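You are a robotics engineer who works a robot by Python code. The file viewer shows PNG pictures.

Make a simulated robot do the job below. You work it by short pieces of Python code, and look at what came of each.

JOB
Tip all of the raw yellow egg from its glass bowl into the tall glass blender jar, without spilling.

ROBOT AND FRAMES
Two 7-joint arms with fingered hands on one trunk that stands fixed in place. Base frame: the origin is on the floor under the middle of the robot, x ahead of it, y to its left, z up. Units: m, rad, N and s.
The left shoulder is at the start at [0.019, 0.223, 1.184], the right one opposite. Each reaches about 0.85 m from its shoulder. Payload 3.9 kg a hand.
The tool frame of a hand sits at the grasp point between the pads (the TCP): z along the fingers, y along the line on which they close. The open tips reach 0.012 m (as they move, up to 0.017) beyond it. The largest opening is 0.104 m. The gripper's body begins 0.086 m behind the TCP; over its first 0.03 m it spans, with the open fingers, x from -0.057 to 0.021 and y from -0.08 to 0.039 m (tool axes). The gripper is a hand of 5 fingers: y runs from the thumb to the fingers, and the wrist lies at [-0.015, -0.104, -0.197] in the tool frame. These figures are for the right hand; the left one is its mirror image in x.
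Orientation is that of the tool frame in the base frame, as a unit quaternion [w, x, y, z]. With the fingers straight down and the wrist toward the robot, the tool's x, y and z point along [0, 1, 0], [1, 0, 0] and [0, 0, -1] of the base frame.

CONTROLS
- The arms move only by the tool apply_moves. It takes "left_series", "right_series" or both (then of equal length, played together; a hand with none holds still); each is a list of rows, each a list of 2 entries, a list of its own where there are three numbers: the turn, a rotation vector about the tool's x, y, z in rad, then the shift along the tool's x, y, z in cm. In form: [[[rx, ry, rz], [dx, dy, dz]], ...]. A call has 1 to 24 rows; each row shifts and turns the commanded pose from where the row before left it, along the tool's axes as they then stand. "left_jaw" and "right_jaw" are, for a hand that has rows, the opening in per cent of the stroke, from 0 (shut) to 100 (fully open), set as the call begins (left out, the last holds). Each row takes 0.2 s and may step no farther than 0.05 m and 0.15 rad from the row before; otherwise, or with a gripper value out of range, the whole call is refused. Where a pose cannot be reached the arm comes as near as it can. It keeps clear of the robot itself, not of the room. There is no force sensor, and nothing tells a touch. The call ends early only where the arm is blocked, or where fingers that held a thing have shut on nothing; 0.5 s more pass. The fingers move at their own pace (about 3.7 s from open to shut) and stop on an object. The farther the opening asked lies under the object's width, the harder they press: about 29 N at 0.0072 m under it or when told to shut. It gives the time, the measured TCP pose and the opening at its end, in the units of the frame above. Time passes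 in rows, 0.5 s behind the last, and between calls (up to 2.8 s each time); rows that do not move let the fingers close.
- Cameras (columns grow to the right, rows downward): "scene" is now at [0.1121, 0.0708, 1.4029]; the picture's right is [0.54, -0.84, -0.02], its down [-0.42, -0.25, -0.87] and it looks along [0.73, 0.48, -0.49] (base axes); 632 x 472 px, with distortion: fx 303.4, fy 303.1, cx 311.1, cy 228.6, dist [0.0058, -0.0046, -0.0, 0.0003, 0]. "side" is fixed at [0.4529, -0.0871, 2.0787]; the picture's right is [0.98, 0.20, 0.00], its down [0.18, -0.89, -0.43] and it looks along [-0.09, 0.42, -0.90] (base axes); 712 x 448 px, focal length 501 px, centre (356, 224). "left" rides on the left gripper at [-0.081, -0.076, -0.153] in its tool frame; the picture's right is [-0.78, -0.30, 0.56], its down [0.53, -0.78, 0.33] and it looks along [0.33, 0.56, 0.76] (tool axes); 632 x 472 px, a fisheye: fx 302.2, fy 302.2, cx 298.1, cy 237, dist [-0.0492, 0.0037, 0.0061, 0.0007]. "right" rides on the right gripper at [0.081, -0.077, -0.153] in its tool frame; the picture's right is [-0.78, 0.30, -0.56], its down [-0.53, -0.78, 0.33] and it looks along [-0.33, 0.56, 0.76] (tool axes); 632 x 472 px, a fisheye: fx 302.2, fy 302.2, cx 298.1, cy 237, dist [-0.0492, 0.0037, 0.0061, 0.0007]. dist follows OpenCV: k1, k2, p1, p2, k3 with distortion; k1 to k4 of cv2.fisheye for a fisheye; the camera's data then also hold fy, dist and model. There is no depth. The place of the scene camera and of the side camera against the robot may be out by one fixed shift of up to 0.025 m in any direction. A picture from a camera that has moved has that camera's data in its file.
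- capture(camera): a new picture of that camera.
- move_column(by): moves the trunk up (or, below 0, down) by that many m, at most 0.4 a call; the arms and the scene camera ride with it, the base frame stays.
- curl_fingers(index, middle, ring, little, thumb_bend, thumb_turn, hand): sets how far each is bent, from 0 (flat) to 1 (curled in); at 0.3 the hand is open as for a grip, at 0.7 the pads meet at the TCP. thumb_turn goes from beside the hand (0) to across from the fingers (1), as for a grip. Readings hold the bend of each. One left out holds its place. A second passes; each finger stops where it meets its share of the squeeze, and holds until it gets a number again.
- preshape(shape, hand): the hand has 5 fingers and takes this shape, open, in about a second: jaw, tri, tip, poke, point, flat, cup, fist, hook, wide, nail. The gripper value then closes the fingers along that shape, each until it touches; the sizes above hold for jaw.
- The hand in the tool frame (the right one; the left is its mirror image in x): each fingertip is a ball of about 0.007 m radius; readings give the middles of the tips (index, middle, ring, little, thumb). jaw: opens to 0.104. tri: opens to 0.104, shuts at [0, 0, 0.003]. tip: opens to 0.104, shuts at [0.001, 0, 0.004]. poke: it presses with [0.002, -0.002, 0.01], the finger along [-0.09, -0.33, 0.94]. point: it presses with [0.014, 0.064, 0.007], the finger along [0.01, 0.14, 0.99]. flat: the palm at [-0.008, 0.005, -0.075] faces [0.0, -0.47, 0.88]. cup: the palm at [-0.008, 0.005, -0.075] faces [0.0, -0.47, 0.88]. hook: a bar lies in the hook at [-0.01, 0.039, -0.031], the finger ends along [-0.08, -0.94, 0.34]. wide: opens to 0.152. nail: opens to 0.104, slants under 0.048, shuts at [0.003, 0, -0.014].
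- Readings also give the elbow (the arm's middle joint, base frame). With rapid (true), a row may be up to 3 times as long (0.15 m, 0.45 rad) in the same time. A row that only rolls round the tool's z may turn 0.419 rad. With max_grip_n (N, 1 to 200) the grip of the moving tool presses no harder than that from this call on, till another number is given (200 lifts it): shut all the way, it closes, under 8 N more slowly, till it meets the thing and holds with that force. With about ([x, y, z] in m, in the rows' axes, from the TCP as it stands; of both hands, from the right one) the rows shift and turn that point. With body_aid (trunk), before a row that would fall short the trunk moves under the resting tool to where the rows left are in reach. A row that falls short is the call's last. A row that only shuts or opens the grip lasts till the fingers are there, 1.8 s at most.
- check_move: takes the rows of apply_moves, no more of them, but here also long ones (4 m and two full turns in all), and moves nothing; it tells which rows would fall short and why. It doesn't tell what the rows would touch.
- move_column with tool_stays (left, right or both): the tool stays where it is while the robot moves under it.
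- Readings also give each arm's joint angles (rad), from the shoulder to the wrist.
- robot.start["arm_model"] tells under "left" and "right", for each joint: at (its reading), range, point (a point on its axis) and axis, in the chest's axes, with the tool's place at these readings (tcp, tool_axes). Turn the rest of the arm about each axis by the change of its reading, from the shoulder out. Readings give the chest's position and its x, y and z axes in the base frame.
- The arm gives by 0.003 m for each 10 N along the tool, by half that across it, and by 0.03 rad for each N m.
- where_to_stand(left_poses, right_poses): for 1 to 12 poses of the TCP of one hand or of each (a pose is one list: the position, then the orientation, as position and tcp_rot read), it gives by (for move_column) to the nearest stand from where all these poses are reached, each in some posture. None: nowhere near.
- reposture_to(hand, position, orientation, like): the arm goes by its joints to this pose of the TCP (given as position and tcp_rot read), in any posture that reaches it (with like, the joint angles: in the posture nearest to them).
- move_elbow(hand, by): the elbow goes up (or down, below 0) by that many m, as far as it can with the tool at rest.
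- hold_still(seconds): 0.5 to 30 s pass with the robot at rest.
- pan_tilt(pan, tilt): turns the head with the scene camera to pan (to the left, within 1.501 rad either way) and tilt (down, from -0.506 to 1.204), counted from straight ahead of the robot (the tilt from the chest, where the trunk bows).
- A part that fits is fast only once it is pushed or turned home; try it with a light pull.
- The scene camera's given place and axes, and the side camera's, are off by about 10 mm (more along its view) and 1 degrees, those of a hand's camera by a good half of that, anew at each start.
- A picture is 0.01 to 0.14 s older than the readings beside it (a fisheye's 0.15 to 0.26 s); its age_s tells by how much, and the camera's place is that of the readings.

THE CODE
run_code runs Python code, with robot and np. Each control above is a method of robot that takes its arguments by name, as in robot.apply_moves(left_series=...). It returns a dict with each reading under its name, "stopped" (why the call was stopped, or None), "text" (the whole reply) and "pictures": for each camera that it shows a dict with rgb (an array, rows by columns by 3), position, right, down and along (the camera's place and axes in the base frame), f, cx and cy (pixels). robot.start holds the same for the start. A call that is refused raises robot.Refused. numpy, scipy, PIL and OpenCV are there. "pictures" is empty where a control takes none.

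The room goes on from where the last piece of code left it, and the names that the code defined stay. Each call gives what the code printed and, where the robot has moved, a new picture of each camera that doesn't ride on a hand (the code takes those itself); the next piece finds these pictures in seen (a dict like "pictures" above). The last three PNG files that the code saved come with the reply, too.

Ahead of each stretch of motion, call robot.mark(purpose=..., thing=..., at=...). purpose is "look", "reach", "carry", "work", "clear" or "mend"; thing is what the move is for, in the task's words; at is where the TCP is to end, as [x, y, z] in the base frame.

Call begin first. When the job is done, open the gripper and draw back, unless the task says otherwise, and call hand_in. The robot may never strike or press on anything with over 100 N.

Request:
begin()

```text
The code runs in /workdir/runs/start0.
time_s: 0.0
left_position: [0.305, 0.3106, 1.486]
left_tcp_rot: [0.001, 0.707, 0.707, -0.001]
left_gripper_width: 0.104
left_shape: jaw
left_bend: [0.3, 0.3, 0.3, 0.3, 0.3, 0.97]
left_fingertips: [[-0.006, 0.0586, 0.0031], [0.0103, 0.0589, 0.0046], [0.0282, 0.06, -0.0002], [0.0426, 0.0572, -0.0192], [-0.0001, -0.0591, 0.0025]]
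left_joint angles: [0.026, 2.466, 0.916, 1.21, 2.201, -1.815, 0.377]
left_elbow: [0.033, 0.4178, 1.4521]
right_position: [0.3004, 0.0149, 1.4853]
right_tcp_rot: [0.0, 0.707, 0.707, -0.001]
right_gripper_width: 0.1034
right_shape: jaw
right_bend: [0.3, 0.3, 0.3, 0.3, 0.3, 0.97]
right_fingertips: [[0.0058, 0.0579, 0.0035], [-0.0113, 0.0581, 0.0036], [-0.0287, 0.0588, 0.0003], [-0.0433, 0.0576, -0.0192], [0.0001, -0.059, 0.0021]]
right_joint angles: [2.737, 0.073, -1.379, 0.991, 1.887, -2.011, 1.037]
right_elbow: [0.1558, -0.2272, 1.4834]
trunk travel left (down, up): [-0.299, 0.092]
chest position: [-0.0208, 0.0026, 1.1849]
chest axes: [[0.9995, 0.0, -0.0315], [0.0, 1.0, -0.0015], [0.0315, 0.0015, 0.9995]]
head pan, tilt: [0.572, 0.48]
at 0 s; pictures: scene, side
```

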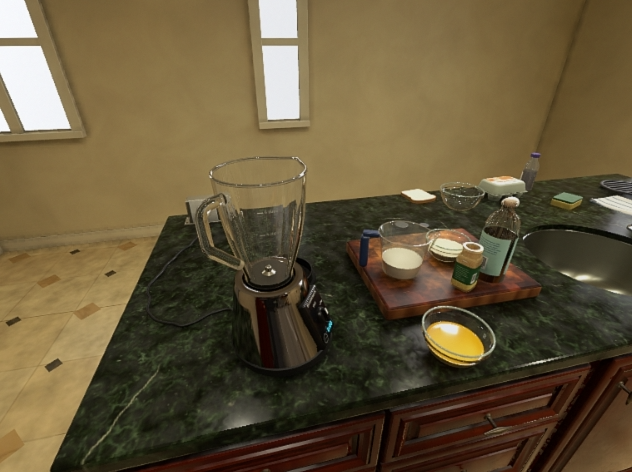

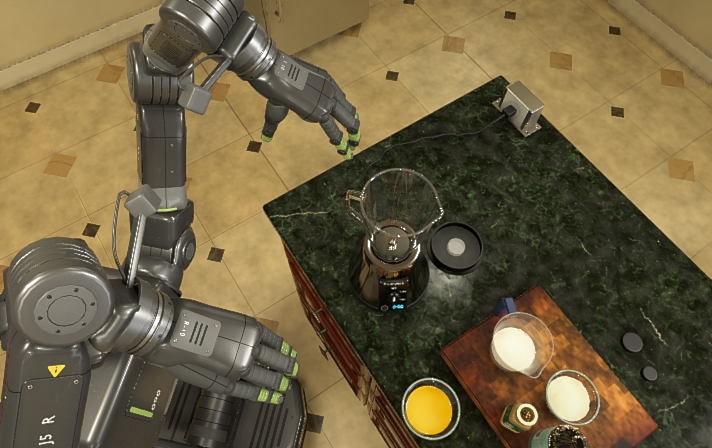

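```python
import cv2, json
from PIL import Image
S=robot.start
print(S.keys())
for k,v in S.items():
    if k not in('pictures','text'): print(k,v)
P=S['pictures']
for k,p in P.items():
    print(k,{a:b for a,b in p.items() if a!='rgb'})
def crop(p,box,name,s=5):
    im=Image.fromarray(p['rgb']).crop(box); im=im.resize((im.width*s,im.height*s),Image.BICUBIC); im.save(name)
crop(P['scene'],(400,280,520,385),'a.png',8)
crop(P['side'],(380,355,490,448),'b.png',8)
crop(P['scene'],(170,140,360,390),'c.png',4)
```

```text
dict_keys(['stopped', 'text', 'time_s', 'left_position', 'left_tcp_rot', 'left_gripper_width', 'left_shape', 'left_bend', 'left_fingertips', 'left_joint angles', 'left_elbow', 'right_position', 'right_tcp_rot', 'right_gripper_width', 'right_shape', 'right_bend', 'right_fingertips', 'right_joint angles', 'right_elbow', 'trunk travel left (down, up)', 'chest position', 'chest axes', 'head pan, tilt', 'pictures', 'arm_model'])
stopped None
time_s 0.0
left_position [0.305, 0.3106, 1.486]
left_tcp_rot [0.001, 0.707, 0.707, -0.001]
left_gripper_width 0.104
left_shape jaw
left_bend [0.3, 0.3, 0.3, 0.3, 0.3, 0.97]
left_fingertips [[-0.006, 0.0586, 0.0031], [0.0103, 0.0589, 0.0046], [0.0282, 0.06, -0.0002], [0.0426, 0.0572, -0.0192], [-0.0001, -0.0591, 0.0025]]
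left_joint angles [0.026, 2.466, 0.916, 1.21, 2.201, -1.815, 0.377]
left_elbow [0.033, 0.4178, 1.4521]
right_position [0.3004, 0.0149, 1.4853]
right_tcp_rot [0.0, 0.707, 0.707, -0.001]
right_gripper_width 0.1034
right_shape jaw
right_bend [0.3, 0.3, 0.3, 0.3, 0.3, 0.97]
right_fingertips [[0.0058, 0.0579, 0.0035], [-0.0113, 0.0581, 0.0036], [-0.0287, 0.0588, 0.0003], [-0.0433, 0.0576, -0.0192], [0.0001, -0.059, 0.0021]]
right_joint angles [2.737, 0.073, -1.379, 0.991, 1.887, -2.011, 1.037]
right_elbow [0.1558, -0.2272, 1.4834]
trunk travel left (down, up) [-0.299, 0.092]
chest position [-0.0208, 0.0026, 1.1849]
chest axes [[0.9995, 0.0, -0.0315], [0.0, 1.0, -0.0015], [0.0315, 0.0015, 0.9995]]
head pan, tilt [0.572, 0.48]
arm_model {'left': {'at': [0.02601, 2.4658, 0.91543, 1.20986, 2.20034, -1.81514, 0.37769], 'range': [[-1.15192, 2.96706], [-0.40143, 2.56563], [-2.56563, 2.56563], [0.03491, 2.51327], [-2.86234, 2.86234], [-2.00713, 2.00713], [-3.00197, 3.00197]], 'point': [[0.0407, 0.1518, 0.0008], [0.0407, 0.2213, 0.0009], [0.0387, 0.2827, 0.0777], [0.0461, 0.4135, 0.267], [0.0949, 0.3948, 0.3509], [0.2082, 0.321, 0.5057], [0.2427, 0.3211, 0.4629]], 'axis': [[0.0, -1.0, -0.0015], [0.9997, 0.0, 0.0254], [0.0198, -0.6244, -0.7809], [0.8023, 0.476, -0.3603], [-0.5512, 0.3589, -0.7532], [-0.287, -0.9292, -0.2328], [-0.6269, -0.0016, 0.7791]], 'slides': [False, False, False, False, False, False, False], 'tcp': [0.3189, 0.3063, 0.3119], 'tool_axes': [[-0.0003, 1.0, 0.0017], [0.9995, 0.0003, 0.0317], [0.0317, 0.0017, -0.9995]]}, 'right': {'at': [2.73685, 0.07278, -1.37846, 0.991, 1.886, -2.0101, 1.0376], 'range': [[-1.15192, 2.96706], [-0.40143, 2.56563], [-2.56563, 2.56563], [0.03491, 2.51327], [-2.86234, 2.86234], [-2.00713, 2.00713], [-3.00197, 3.00197]], 'point': [[0.0407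, -0.1553, 0.0004], [0.0407, -0.2248, 0.0003], [0.0794, -0.2321, 0.0904], [0.1666, -0.2295, 0.3034], [0.1837, -0.1661, 0.3772], [0.2026, -0.0061, 0.505], [0.2371, -0.006, 0.4621]], 'axis': [[0.0, -1.0, -0.0015], [0.9189, 0.0006, -0.3944], [0.3934, -0.074, 0.9164], [-0.9075, -0.1913, 0.3741], [0.092, 0.7783, 0.6212], [0.6711, -0.5093, 0.5387], [0.6267, 0.0015, -0.7793]], 'slides': [False, False, False, False, False, False, False], 'tcp': [0.3132, 0.0093, 0.3111], 'tool_axes': [[0.0, 1.0, 0.0019], [0.9995, 0.0, 0.0315], [0.0315, 0.0019, -0.9995]]}}
scene {'position': array([0.1121, 0.0708, 1.4029]), 'right': array([ 0.5415, -0.8405, -0.0158]), 'down': array([-0.4153, -0.2511, -0.8743]), 'along': array([ 0.7309,  0.48  , -0.4851]), 'f': 303.4, 'cx': 311.1, 'cy': 228.6, 'fy': 303.1, 'dist': array([ 0.0058, -0.0046, -0.    ,  0.0003,  0.    ]), 'model': 'radial', 'age_s': 0.032}
right {'position': array([0.2227, 0.0957, 1.6378]), 'right': array([ 0.2943, -0.7759,  0.5581]), 'down': array([-0.7768, -0.5343, -0.3333]), 'along': array([ 0.5568, -0.3354, -0.7599]), 'f': 302.2, 'cx': 298.1, 'cy': 237.0, 'fy': 302.2, 'dist': array([-0.0492,  0.0037,  0.0061,  0.0007]), 'model': 'fisheye', 'age_s': 0.222}
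left {'position': array([0.2306, 0.2303, 1.6388]), 'right': array([-0.2955, -0.7777, -0.5549]), 'down': array([-0.7772,  0.5335, -0.3338]), 'along': array([ 0.5556,  0.3326, -0.7621]), 'f': 302.2, 'cx': 298.1, 'cy': 237.0, 'fy': 302.2, 'dist': array([-0.0492,  0.0037,  0.0061,  0.0007]), 'model': 'fisheye', 'age_s': 0.208}
side {'position': array([ 0.4529, -0.0871,  2.0787]), 'right': array([0.9797, 0.2003, 0.    ]), 'down': array([ 0.1811, -0.8857, -0.4275]), 'along': array([-0.0856,  0.4189, -0.904 ]), 'f': 500.9, 'cx': 356.0, 'cy': 224.0, 'age_s': 0.042}
at 0 s; pictures: a.png, b.png, c.png
```

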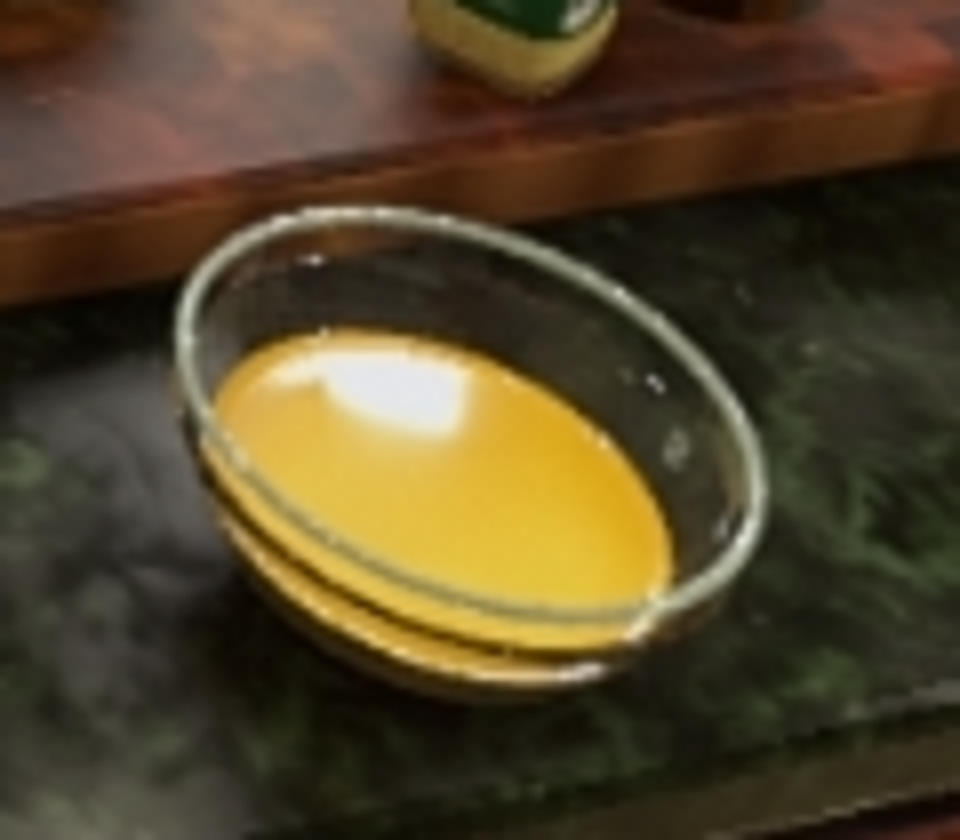

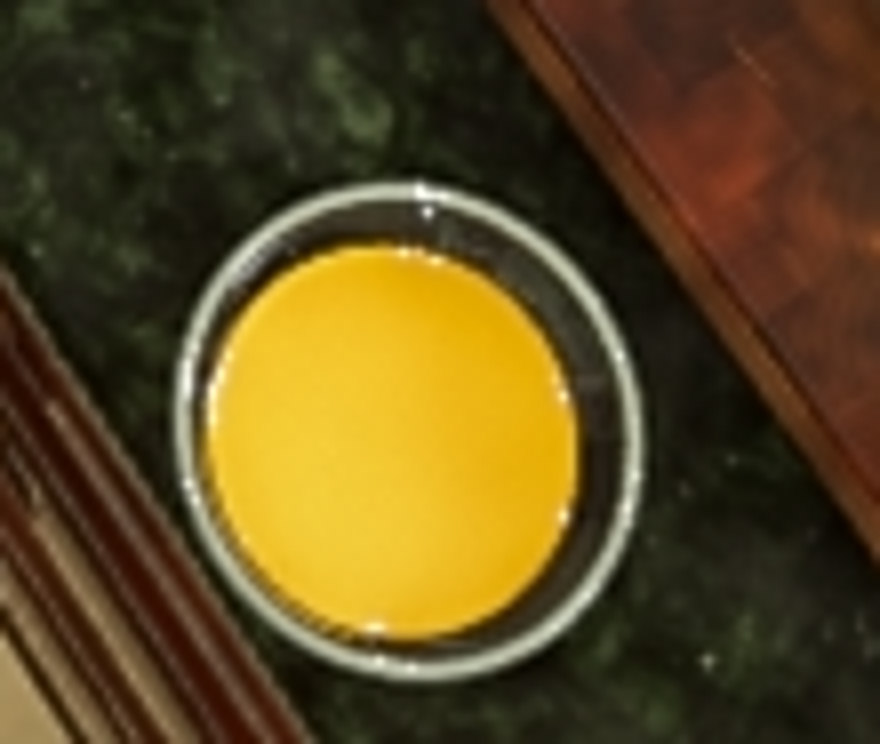

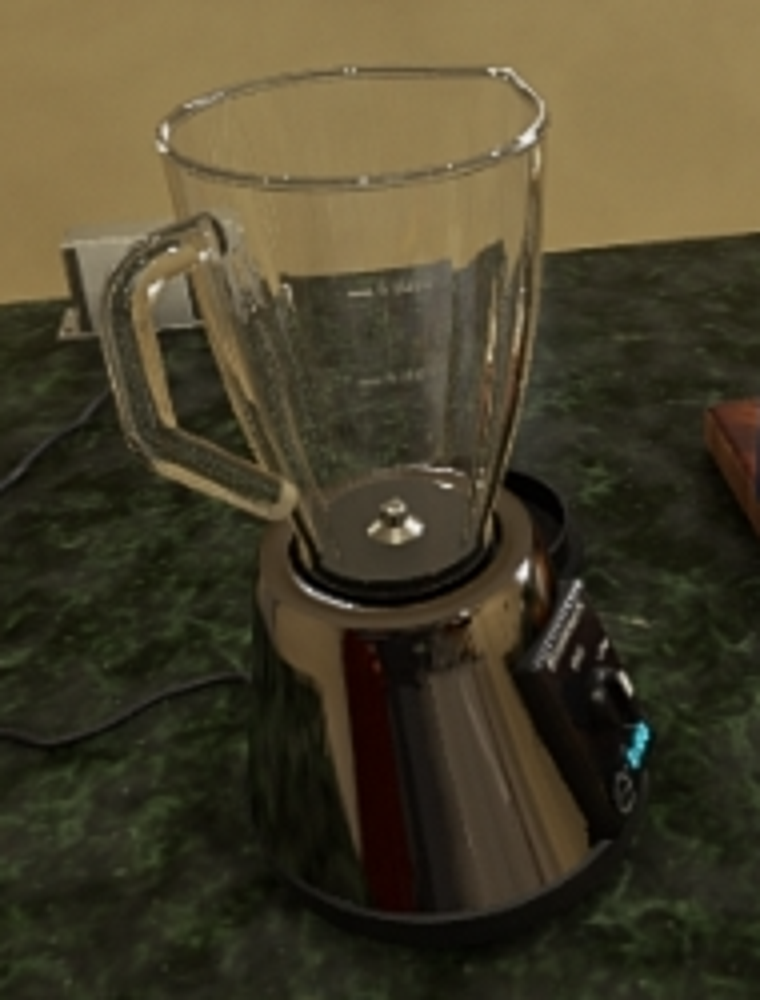

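```python
crop(P['right'],(0,0,632,472),'a.png',2)
crop(P['left'],(0,0,632,472),'b.png',2)
crop(P['side'],(330,150,500,330),'c.png',6)
```

```text
at 0 s; pictures: a.png, b.png, c.png
```

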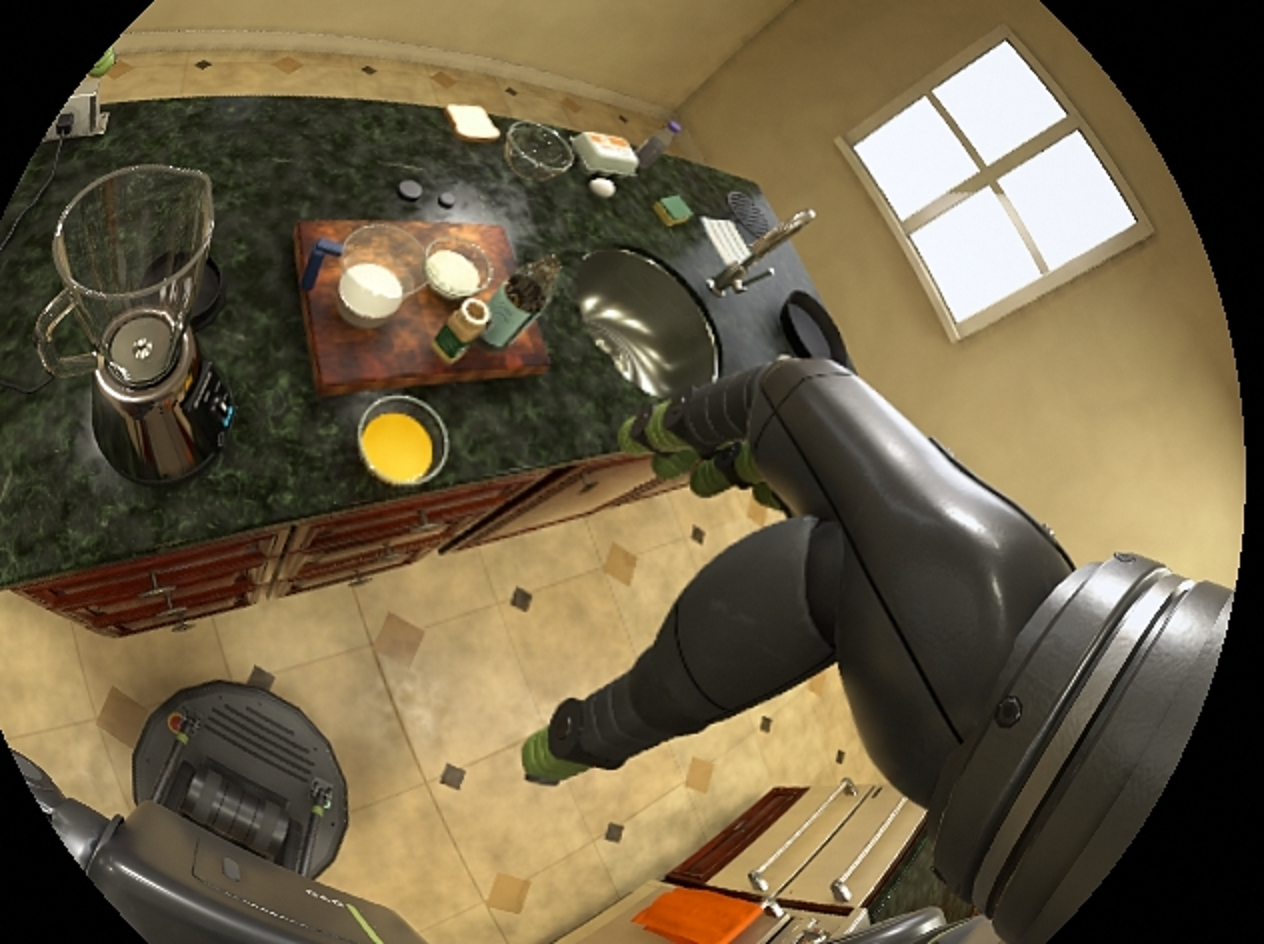

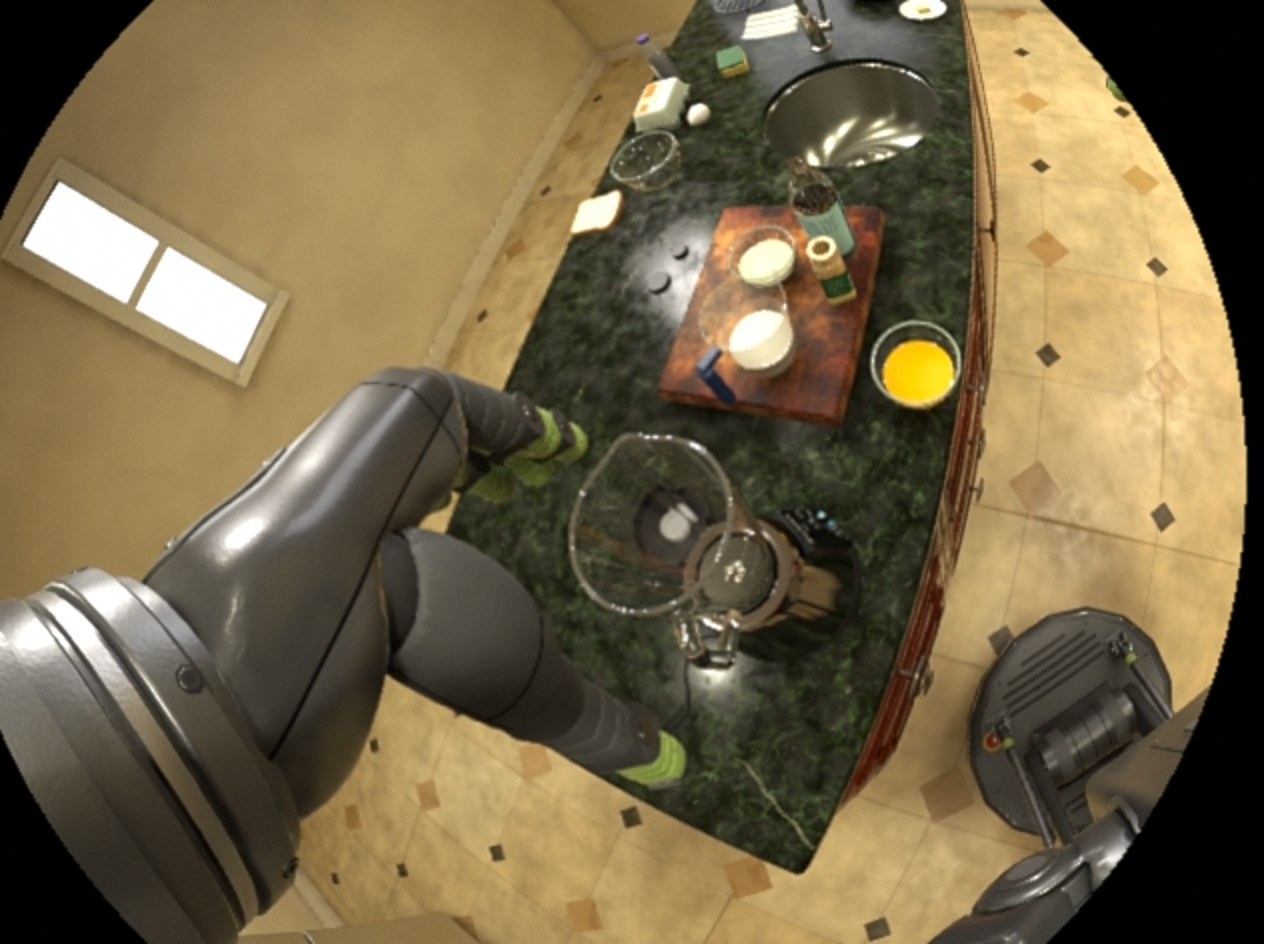

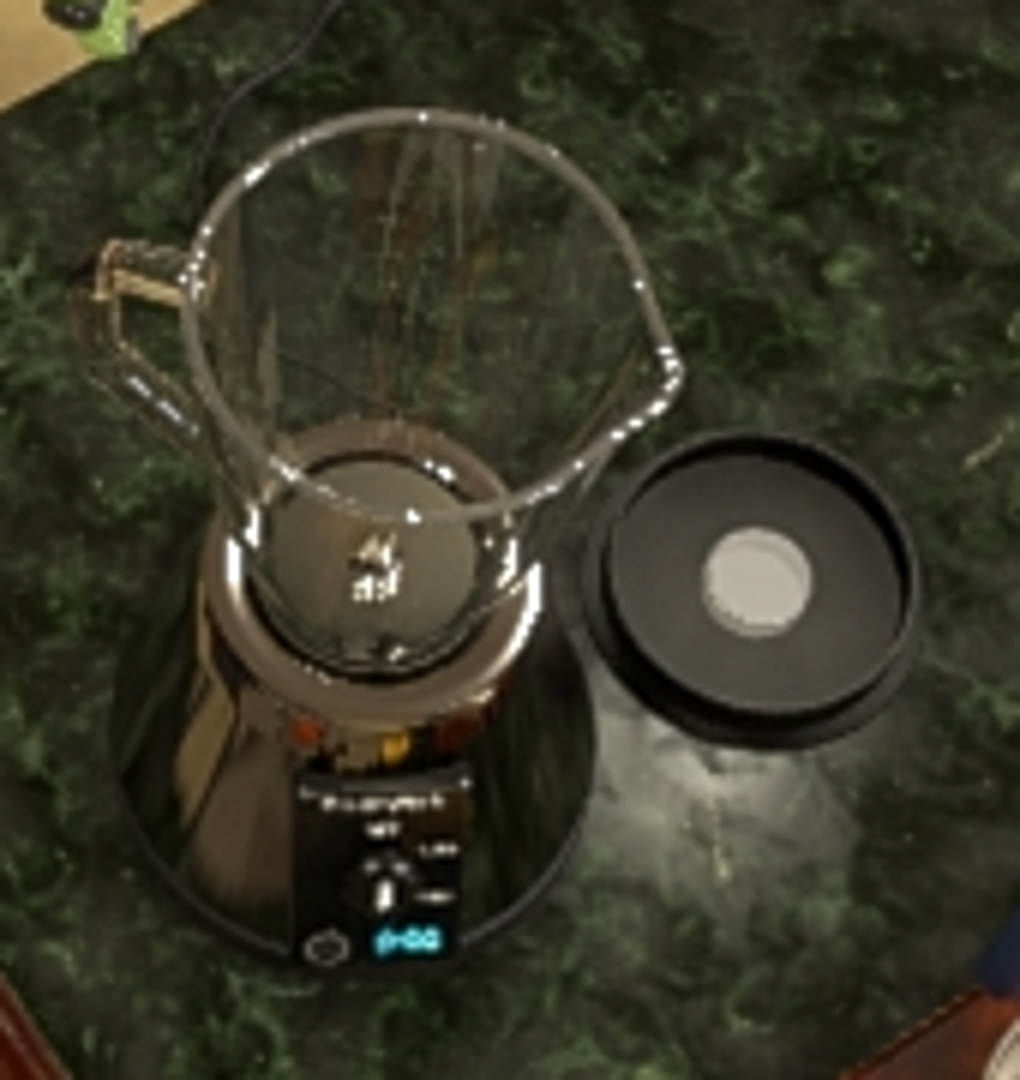

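```python
def proj(p,X):
    X=np.atleast_2d(X)-np.array(p['position'])
    R=np.array([p['right'],p['down'],p['along']]); c=X@R.T
    m=p.get('model'); fy=p.get('fy',p['f'])
    if m=='fisheye':
        r=np.hypot(c[:,0],c[:,1]); th=np.arctan2(r,c[:,2]); k=p['dist']
        td=th*(1+k[0]*th**2+k[1]*th**4+k[2]*th**6+k[3]*th**8)
        x=c[:,0]/np.maximum(r,1e-9)*td; y=c[:,1]/np.maximum(r,1e-9)*td
    else:
        x=c[:,0]/c[:,2]; y=c[:,1]/c[:,2]
        if m=='radial':
            k1,k2,p1,p2,k3=p['dist']; r2=x*x+y*y; g=1+k1*r2+k2*r2**2+k3*r2**3
            x,y=x*g+2*p1*x*y+p2*(r2+2*x*x), y*g+p1*(r2+2*y*y)+2*p2*x*y
    return np.c_[p['cx']+p['f']*x,p['cy']+fy*y]
def ray(p,uv):
    uv=np.atleast_2d(np.array(uv,float)); fy=p.get('fy',p['f']); m=p.get('model')
    x=(uv[:,0]-p['cx'])/p['f']; y=(uv[:,1]-p['cy'])/fy
    if m=='fisheye':
        td=np.hypot(x,y); th=td.copy(); k=p['dist']
        for _ in range(30): th=td/(1+k[0]*th**2+k[1]*th**4+k[2]*th**6+k[3]*th**8)
        c=np.c_[x/td*np.sin(th),y/td*np.sin(th),np.cos(th)]
    else:
        if m=='radial':
            K=np.array([[p['f'],0,p['cx']],[0,fy,p['cy']],[0,0,1]])
            u=cv2.undistortPoints(uv.reshape(-1,1,2),K,np.array(p['dist'])).reshape(-1,2); x,y=u[:,0],u[:,1]
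        c=np.c_[x,y,np.ones_like(x)]
    R=np.array([p['right'],p['down'],p['along']]); d=c@R
    return d/np.linalg.norm(d,axis=1,keepdims=True)
def onz(p,uv,z):
    d=ray(p,uv); o=np.array(p['position']); return o+d*((z-o[2])/d[:,2])[:,None]
def tri(obs):
    A=np.zeros((3,3));b=np.zeros(3)
    for p,uv in obs:
        d=ray(p,uv)[0]; M=np.eye(3)-np.outer(d,d); A+=M; b+=M@np.array(p['position'])
    X=np.linalg.solve(A,b); return X,[np.round(proj(p,X)[0]-uv,1) for p,uv in obs]
def unc(pts,box,s): return (np.array(pts,float)+0.5)/s-0.5+np.array(box[:2])
crop(P['right'],(165,185,240,255),'a.png',12)
crop(P['left'],(420,150,495,220),'b.png',12)
a=Image.fromarray(P['right']['rgb']).crop((15,70,125,200)).resize((660,780),Image.BICUBIC)
b=Image.fromarray(P['left']['rgb']).crop((275,205,395,335)).resize((720,780),Image.BICUBIC)
im=Image.new('RGB',(1380,780)); im.paste(a,(0,0)); im.paste(b,(660,0)); im.save('c.png')
```

```text
at 0 s; pictures: a.png, b.png, c.png
```

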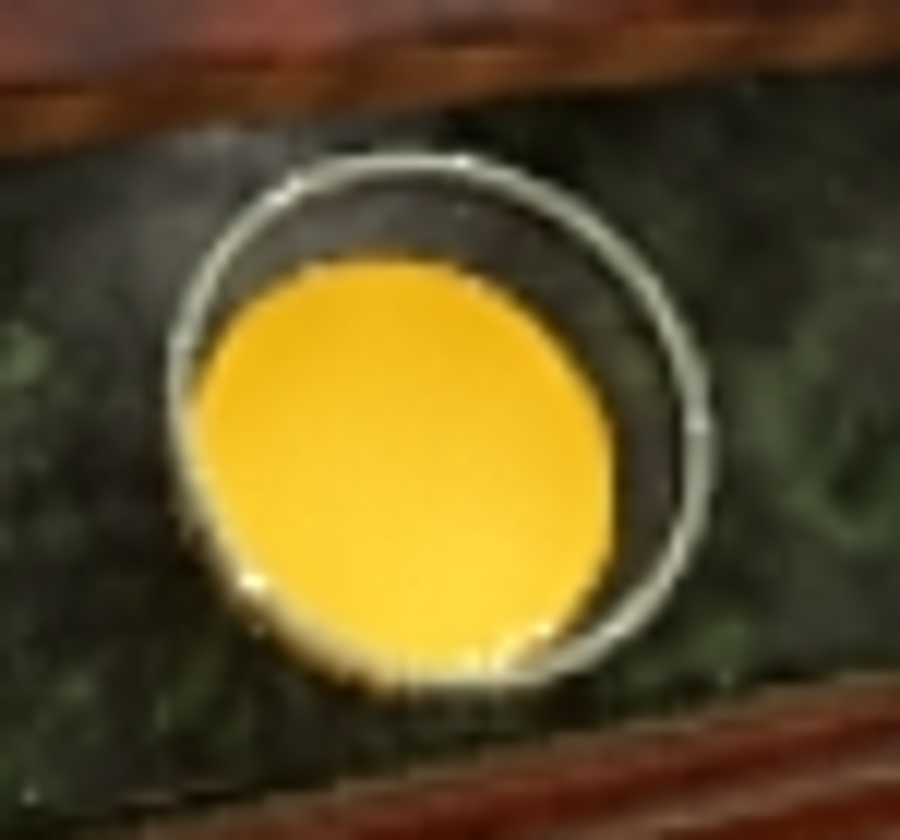

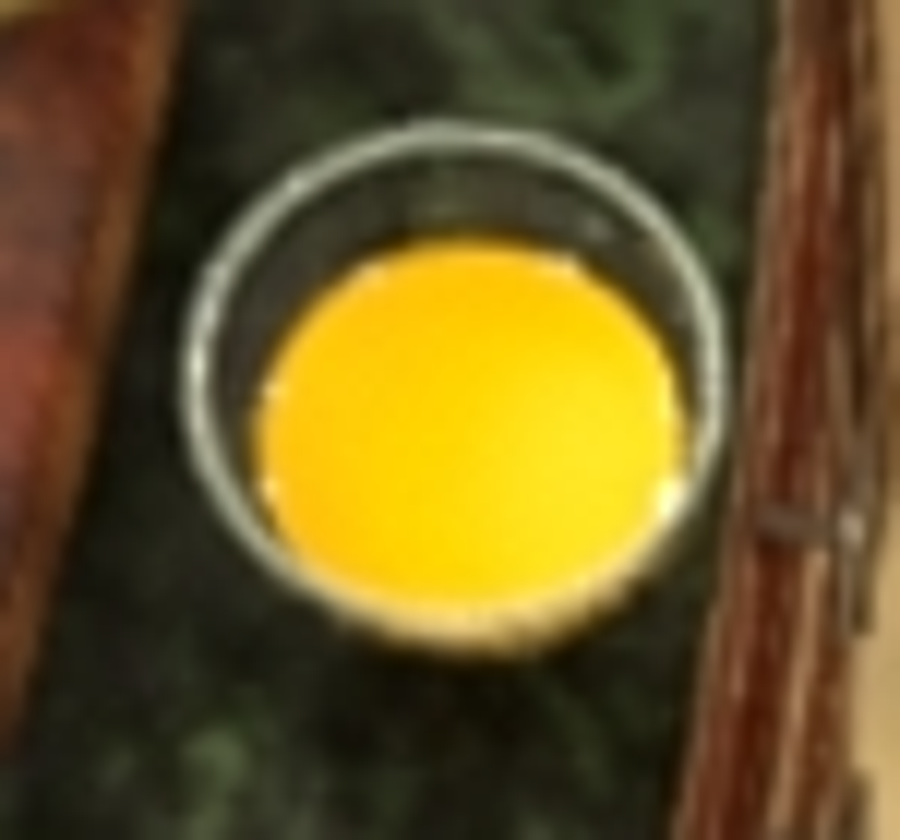

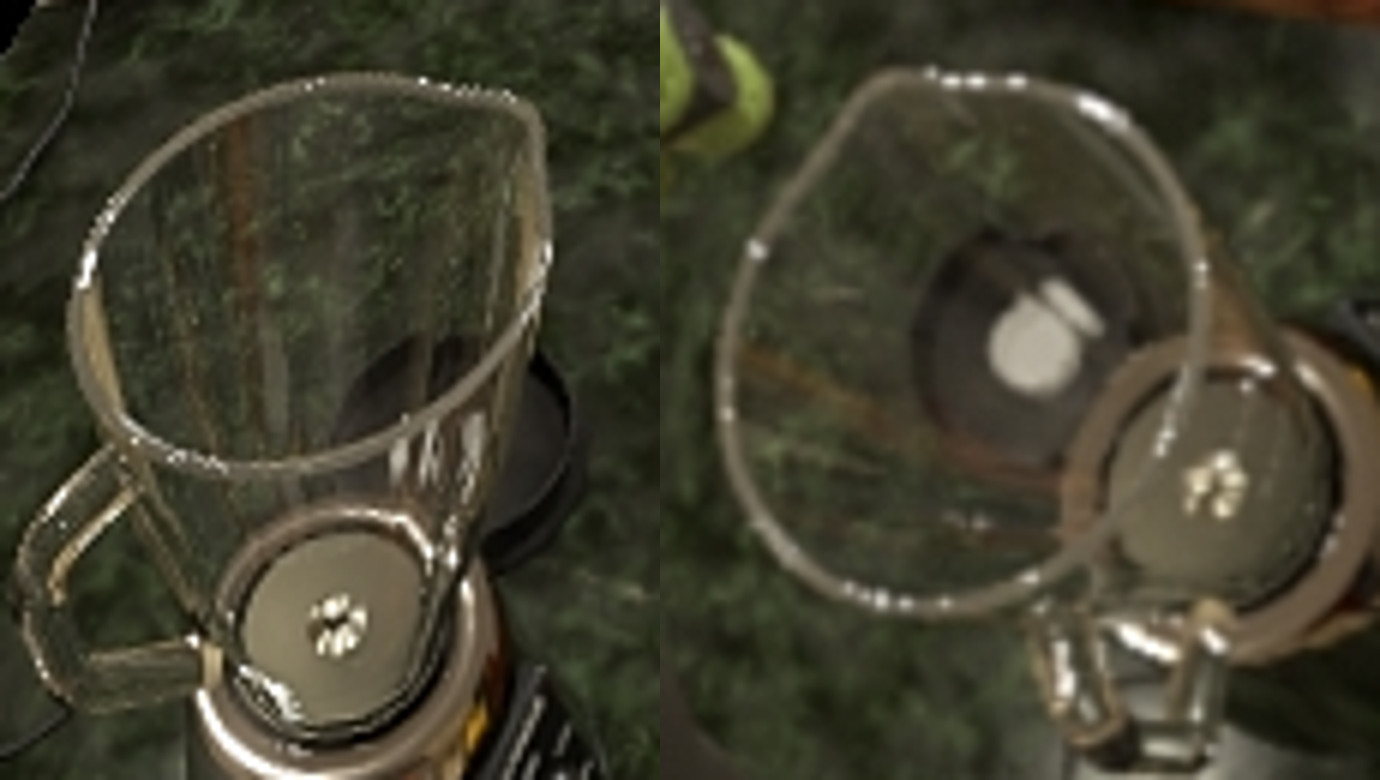

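```python
from scipy.optimize import least_squares
from scipy.spatial.transform import Rotation as Rot, Slerp
circ={
'rim':{'scene':unc([(184,340),(205,280),(260,233),(340,213),(420,219),(520,245),(620,295),(700,362),(748,435),(757,495),(735,555),(660,605),(570,615),(480,600),(380,565),(290,510),(220,440)],(400,280),8),
 'side':unc([(420,190),(330,200),(245,260),(195,345),(184,430),(205,520),(280,620),(380,665),(450,670),(550,630),(615,545),(635,450),(620,350),(560,260),(490,212)],(380,355),8),
 'right':unc([(180,360),(215,260),(290,188),(380,160),(460,163),(560,205),(650,295),(698,425),(680,540),(620,630),(540,675),(250,580),(195,480)],(165,185),12),
 'left':unc([(195,360),(220,265),(295,182),(420,130),(520,138),(620,190),(690,280),(715,380),(680,490),(260,545),(210,460)],(420,150),12)},
'egg':{'scene':unc([(215,405),(260,350),(340,328),(430,338),(520,378),(605,440),(660,510),(675,570)],(400,280),8),
 'side':unc([(380,243),(290,268),(230,340),(205,430),(230,530),(300,605),(400,640),(490,610),(560,525),(580,450),(555,360),(490,283)],(380,355),8),
 'right':unc([(200,390),(250,305),(380,253),(480,285),(570,370),(613,470),(600,570)],(165,185),12),
 'left':unc([(255,440),(290,340),(370,270),(470,240),(570,262),(650,330),(685,430),(280,530)],(420,150),12)},
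'jar':{'scene':unc([(162,135),(195,105),(260,84),(348,72),(543,115),(525,145),(450,172),(362,181),(280,183),(210,172),(175,157)],(170,140),4),
 'side':unc([(422,117),(330,130),(255,175),(205,235),(188,310),(215,400),(285,470),(350,505),(413,517),(500,505),(500,128),(555,153),(610,215)],(330,150),6),
 'right':unc([(310,87),(230,115),(160,160),(105,220),(78,310),(90,385),(135,437),(215,465),(300,465),(400,430),(480,372)],(15,70),6),
 'left':unc(np.array([(735,320),(726,410),(750,510),(800,570),(880,602),(960,602),(1030,578),(1110,525),(1165,440),(1197,350),(1200,270),(1170,180),(1110,112)])-[660,0],(275,205),6)}}
pts={
'spout':{'scene':unc([(502,71)],(170,140),4)[0],'side':unc([(676,378)],(330,150),6)[0],'right':unc([(525,103)],(15,70),6)[0],'left':unc([(880-660,78)],(275,205),6)[0]},
'hub':{'scene':unc([(395,520)],(170,140),4)[0],'side':unc([(375,570)],(330,150),6)[0],'right':unc([(337,625)],(15,70),6)[0],'left':unc([(1215-660,485)],(275,205),6)[0]},
}
for n,c in circ.items():
    obs=[(P[k],np.array(cv2.fitEllipse(v.astype(np.float32))[0])) for k,v in c.items()]
    print(n,tri(obs))
for n,c in pts.items(): print(n,tri([(P[k],v) for k,v in c.items()]))
def gridcrop(p,box,s,name=None,step=10):
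    from PIL import ImageDraw
    im=Image.fromarray(p['rgb']).crop(box); 
    im=Image.fromarray((255*(np.array(im)/255.)**0.7).astype(np.uint8))
    im=im.resize((im.width*s,im.height*s),Image.BICUBIC)
    if name: im.save(name)
    return im
gridcrop(P['side'],(420,260,712,448),5,'a.png')
gridcrop(P['right'],(130,70,310,220),7,'b.png')
gridcrop(P['left'],(300,80,480,230),7,'c.png')
```

```text
rim (array([0.59346224, 0.05880794, 0.95293524]), [array([2.3, 3. ]), array([ 3.5, -7.2]), array([1.1, 1.6]), array([ 1.8, -1.2])])
egg (array([0.59285638, 0.05839751, 0.92462272]), [array([2.6, 2.5]), array([ 3.8, -6.9]), array([0.8, 2. ]), array([ 1.7, -0.9])])
jar (array([0.44119702, 0.36721956, 1.25514395]), [array([7.3, 2.4]), array([-0.9, -6.2]), array([-1.5,  0.2]), array([ 2.2, -0.6])])
spout (array([0.5232932 , 0.35940992, 1.25903994]), [array([5.5, 1.2]), array([-0.2, -6.1]), array([-0.6,  1.3]), array([1.4, 0. ])])
hub (array([0.4419437 , 0.36619479, 1.07259655]), [array([6.7, 2.3]), array([ 0.4, -8.5]), array([-0.1,  0.8]), array([ 3. , -0.5])])
at 0 s; pictures: a.png, b.png, c.png
```

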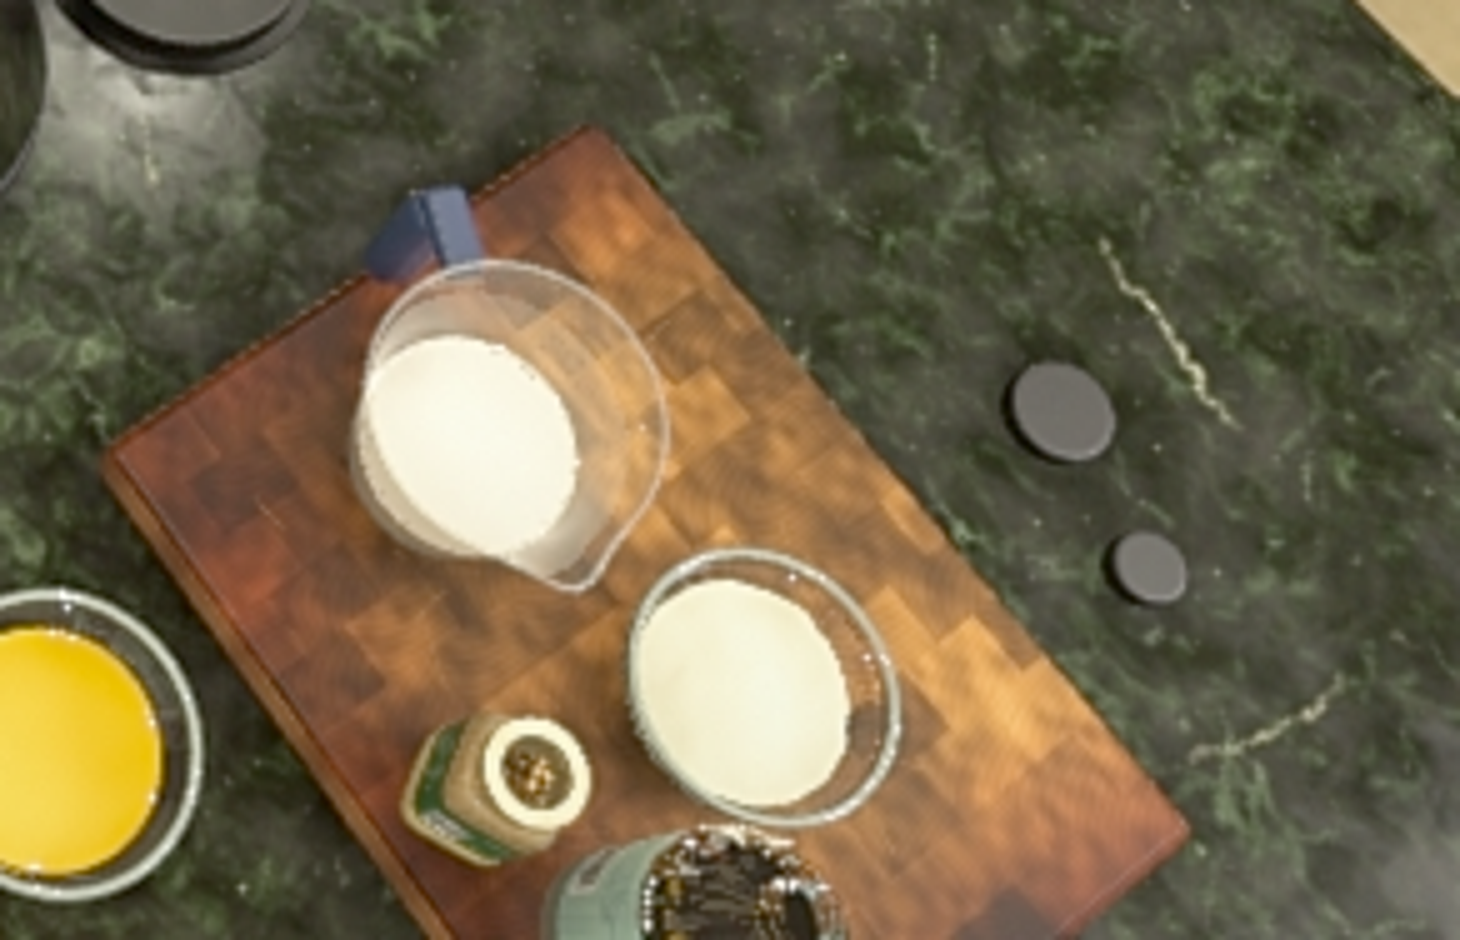

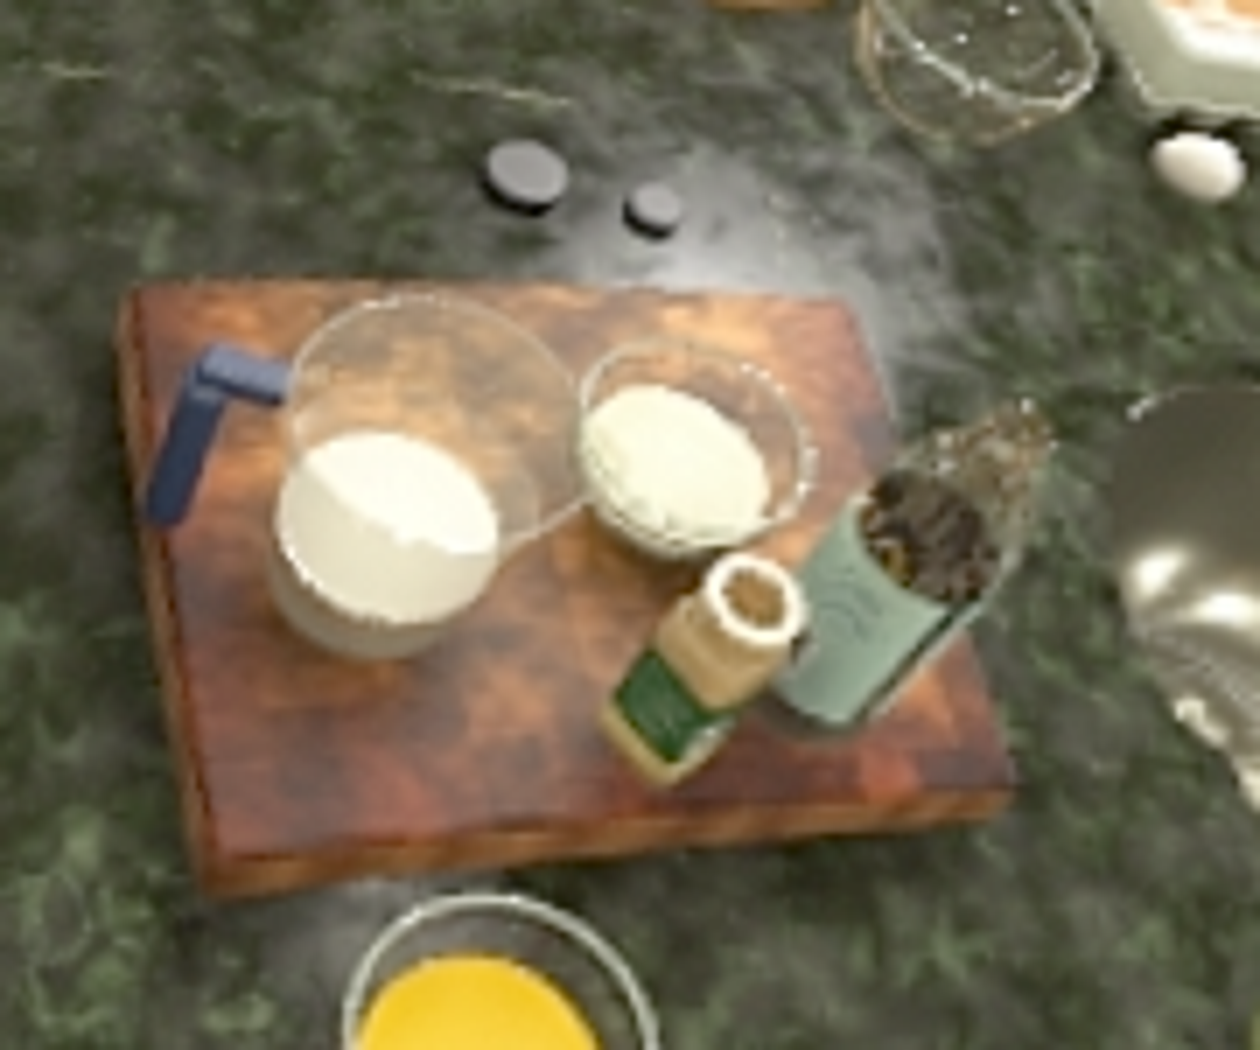

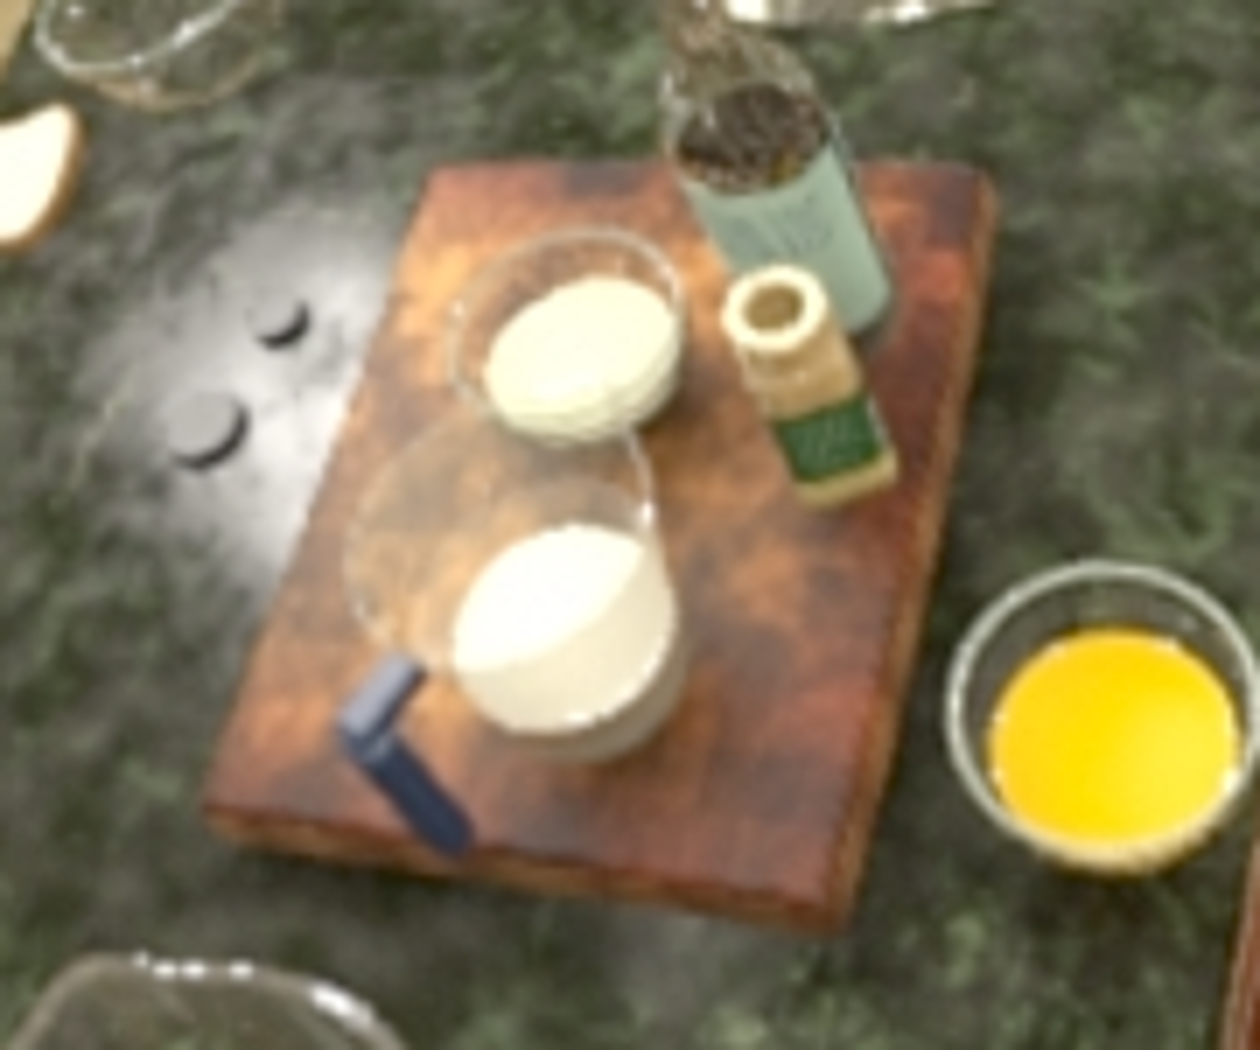

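```python
from PIL import ImageDraw
def Rq(q): return Rot.from_quat([q[1],q[2],q[3],q[0]])
def qR(R):
    q=R.as_quat(); return [float(q[3]),float(q[0]),float(q[1]),float(q[2])]
def tips(r,h): return Rq(r[h+'_tcp_rot']).apply(np.array(r[h+'_fingertips']))+np.array(r[h+'_position'])
def mark(im,p,X,box,s,col='red',r=4):
    d=ImageDraw.Draw(im)
    for u in proj(p,X):
        x,y=(u-np.array(box[:2])+0.5)*s-0.5
        d.ellipse([x-r,y-r,x+r,y+r],outline=col)
gridcrop(P['scene'],(335,165,565,335),6,'a.png')
W=Image.new('RGB',(1500,900))
box=(250,100,370,170); im=gridcrop(P['side'],box,7); mark(im,P['side'],tips(S,'left'),box,7); W.paste(im,(0,0))
box=(230,330,310,415); im=gridcrop(P['side'],box,7); mark(im,P['side'],tips(S,'right'),box,7); W.paste(im,(850,0))
W.save('b.png')
W=Image.new('RGB',(1400,1100))
box=(250,185,390,405); im=gridcrop(P['right'],box,5); mark(im,P['right'],tips(S,'right'),box,5); W.paste(im,(0,0))
box=(220,185,360,405); im=gridcrop(P['left'],box,5); mark(im,P['left'],tips(S,'left'),box,5); W.paste(im,(700,0))
W.save('c.png')
```

```text
at 0 s; pictures: a.png, b.png, c.png
```

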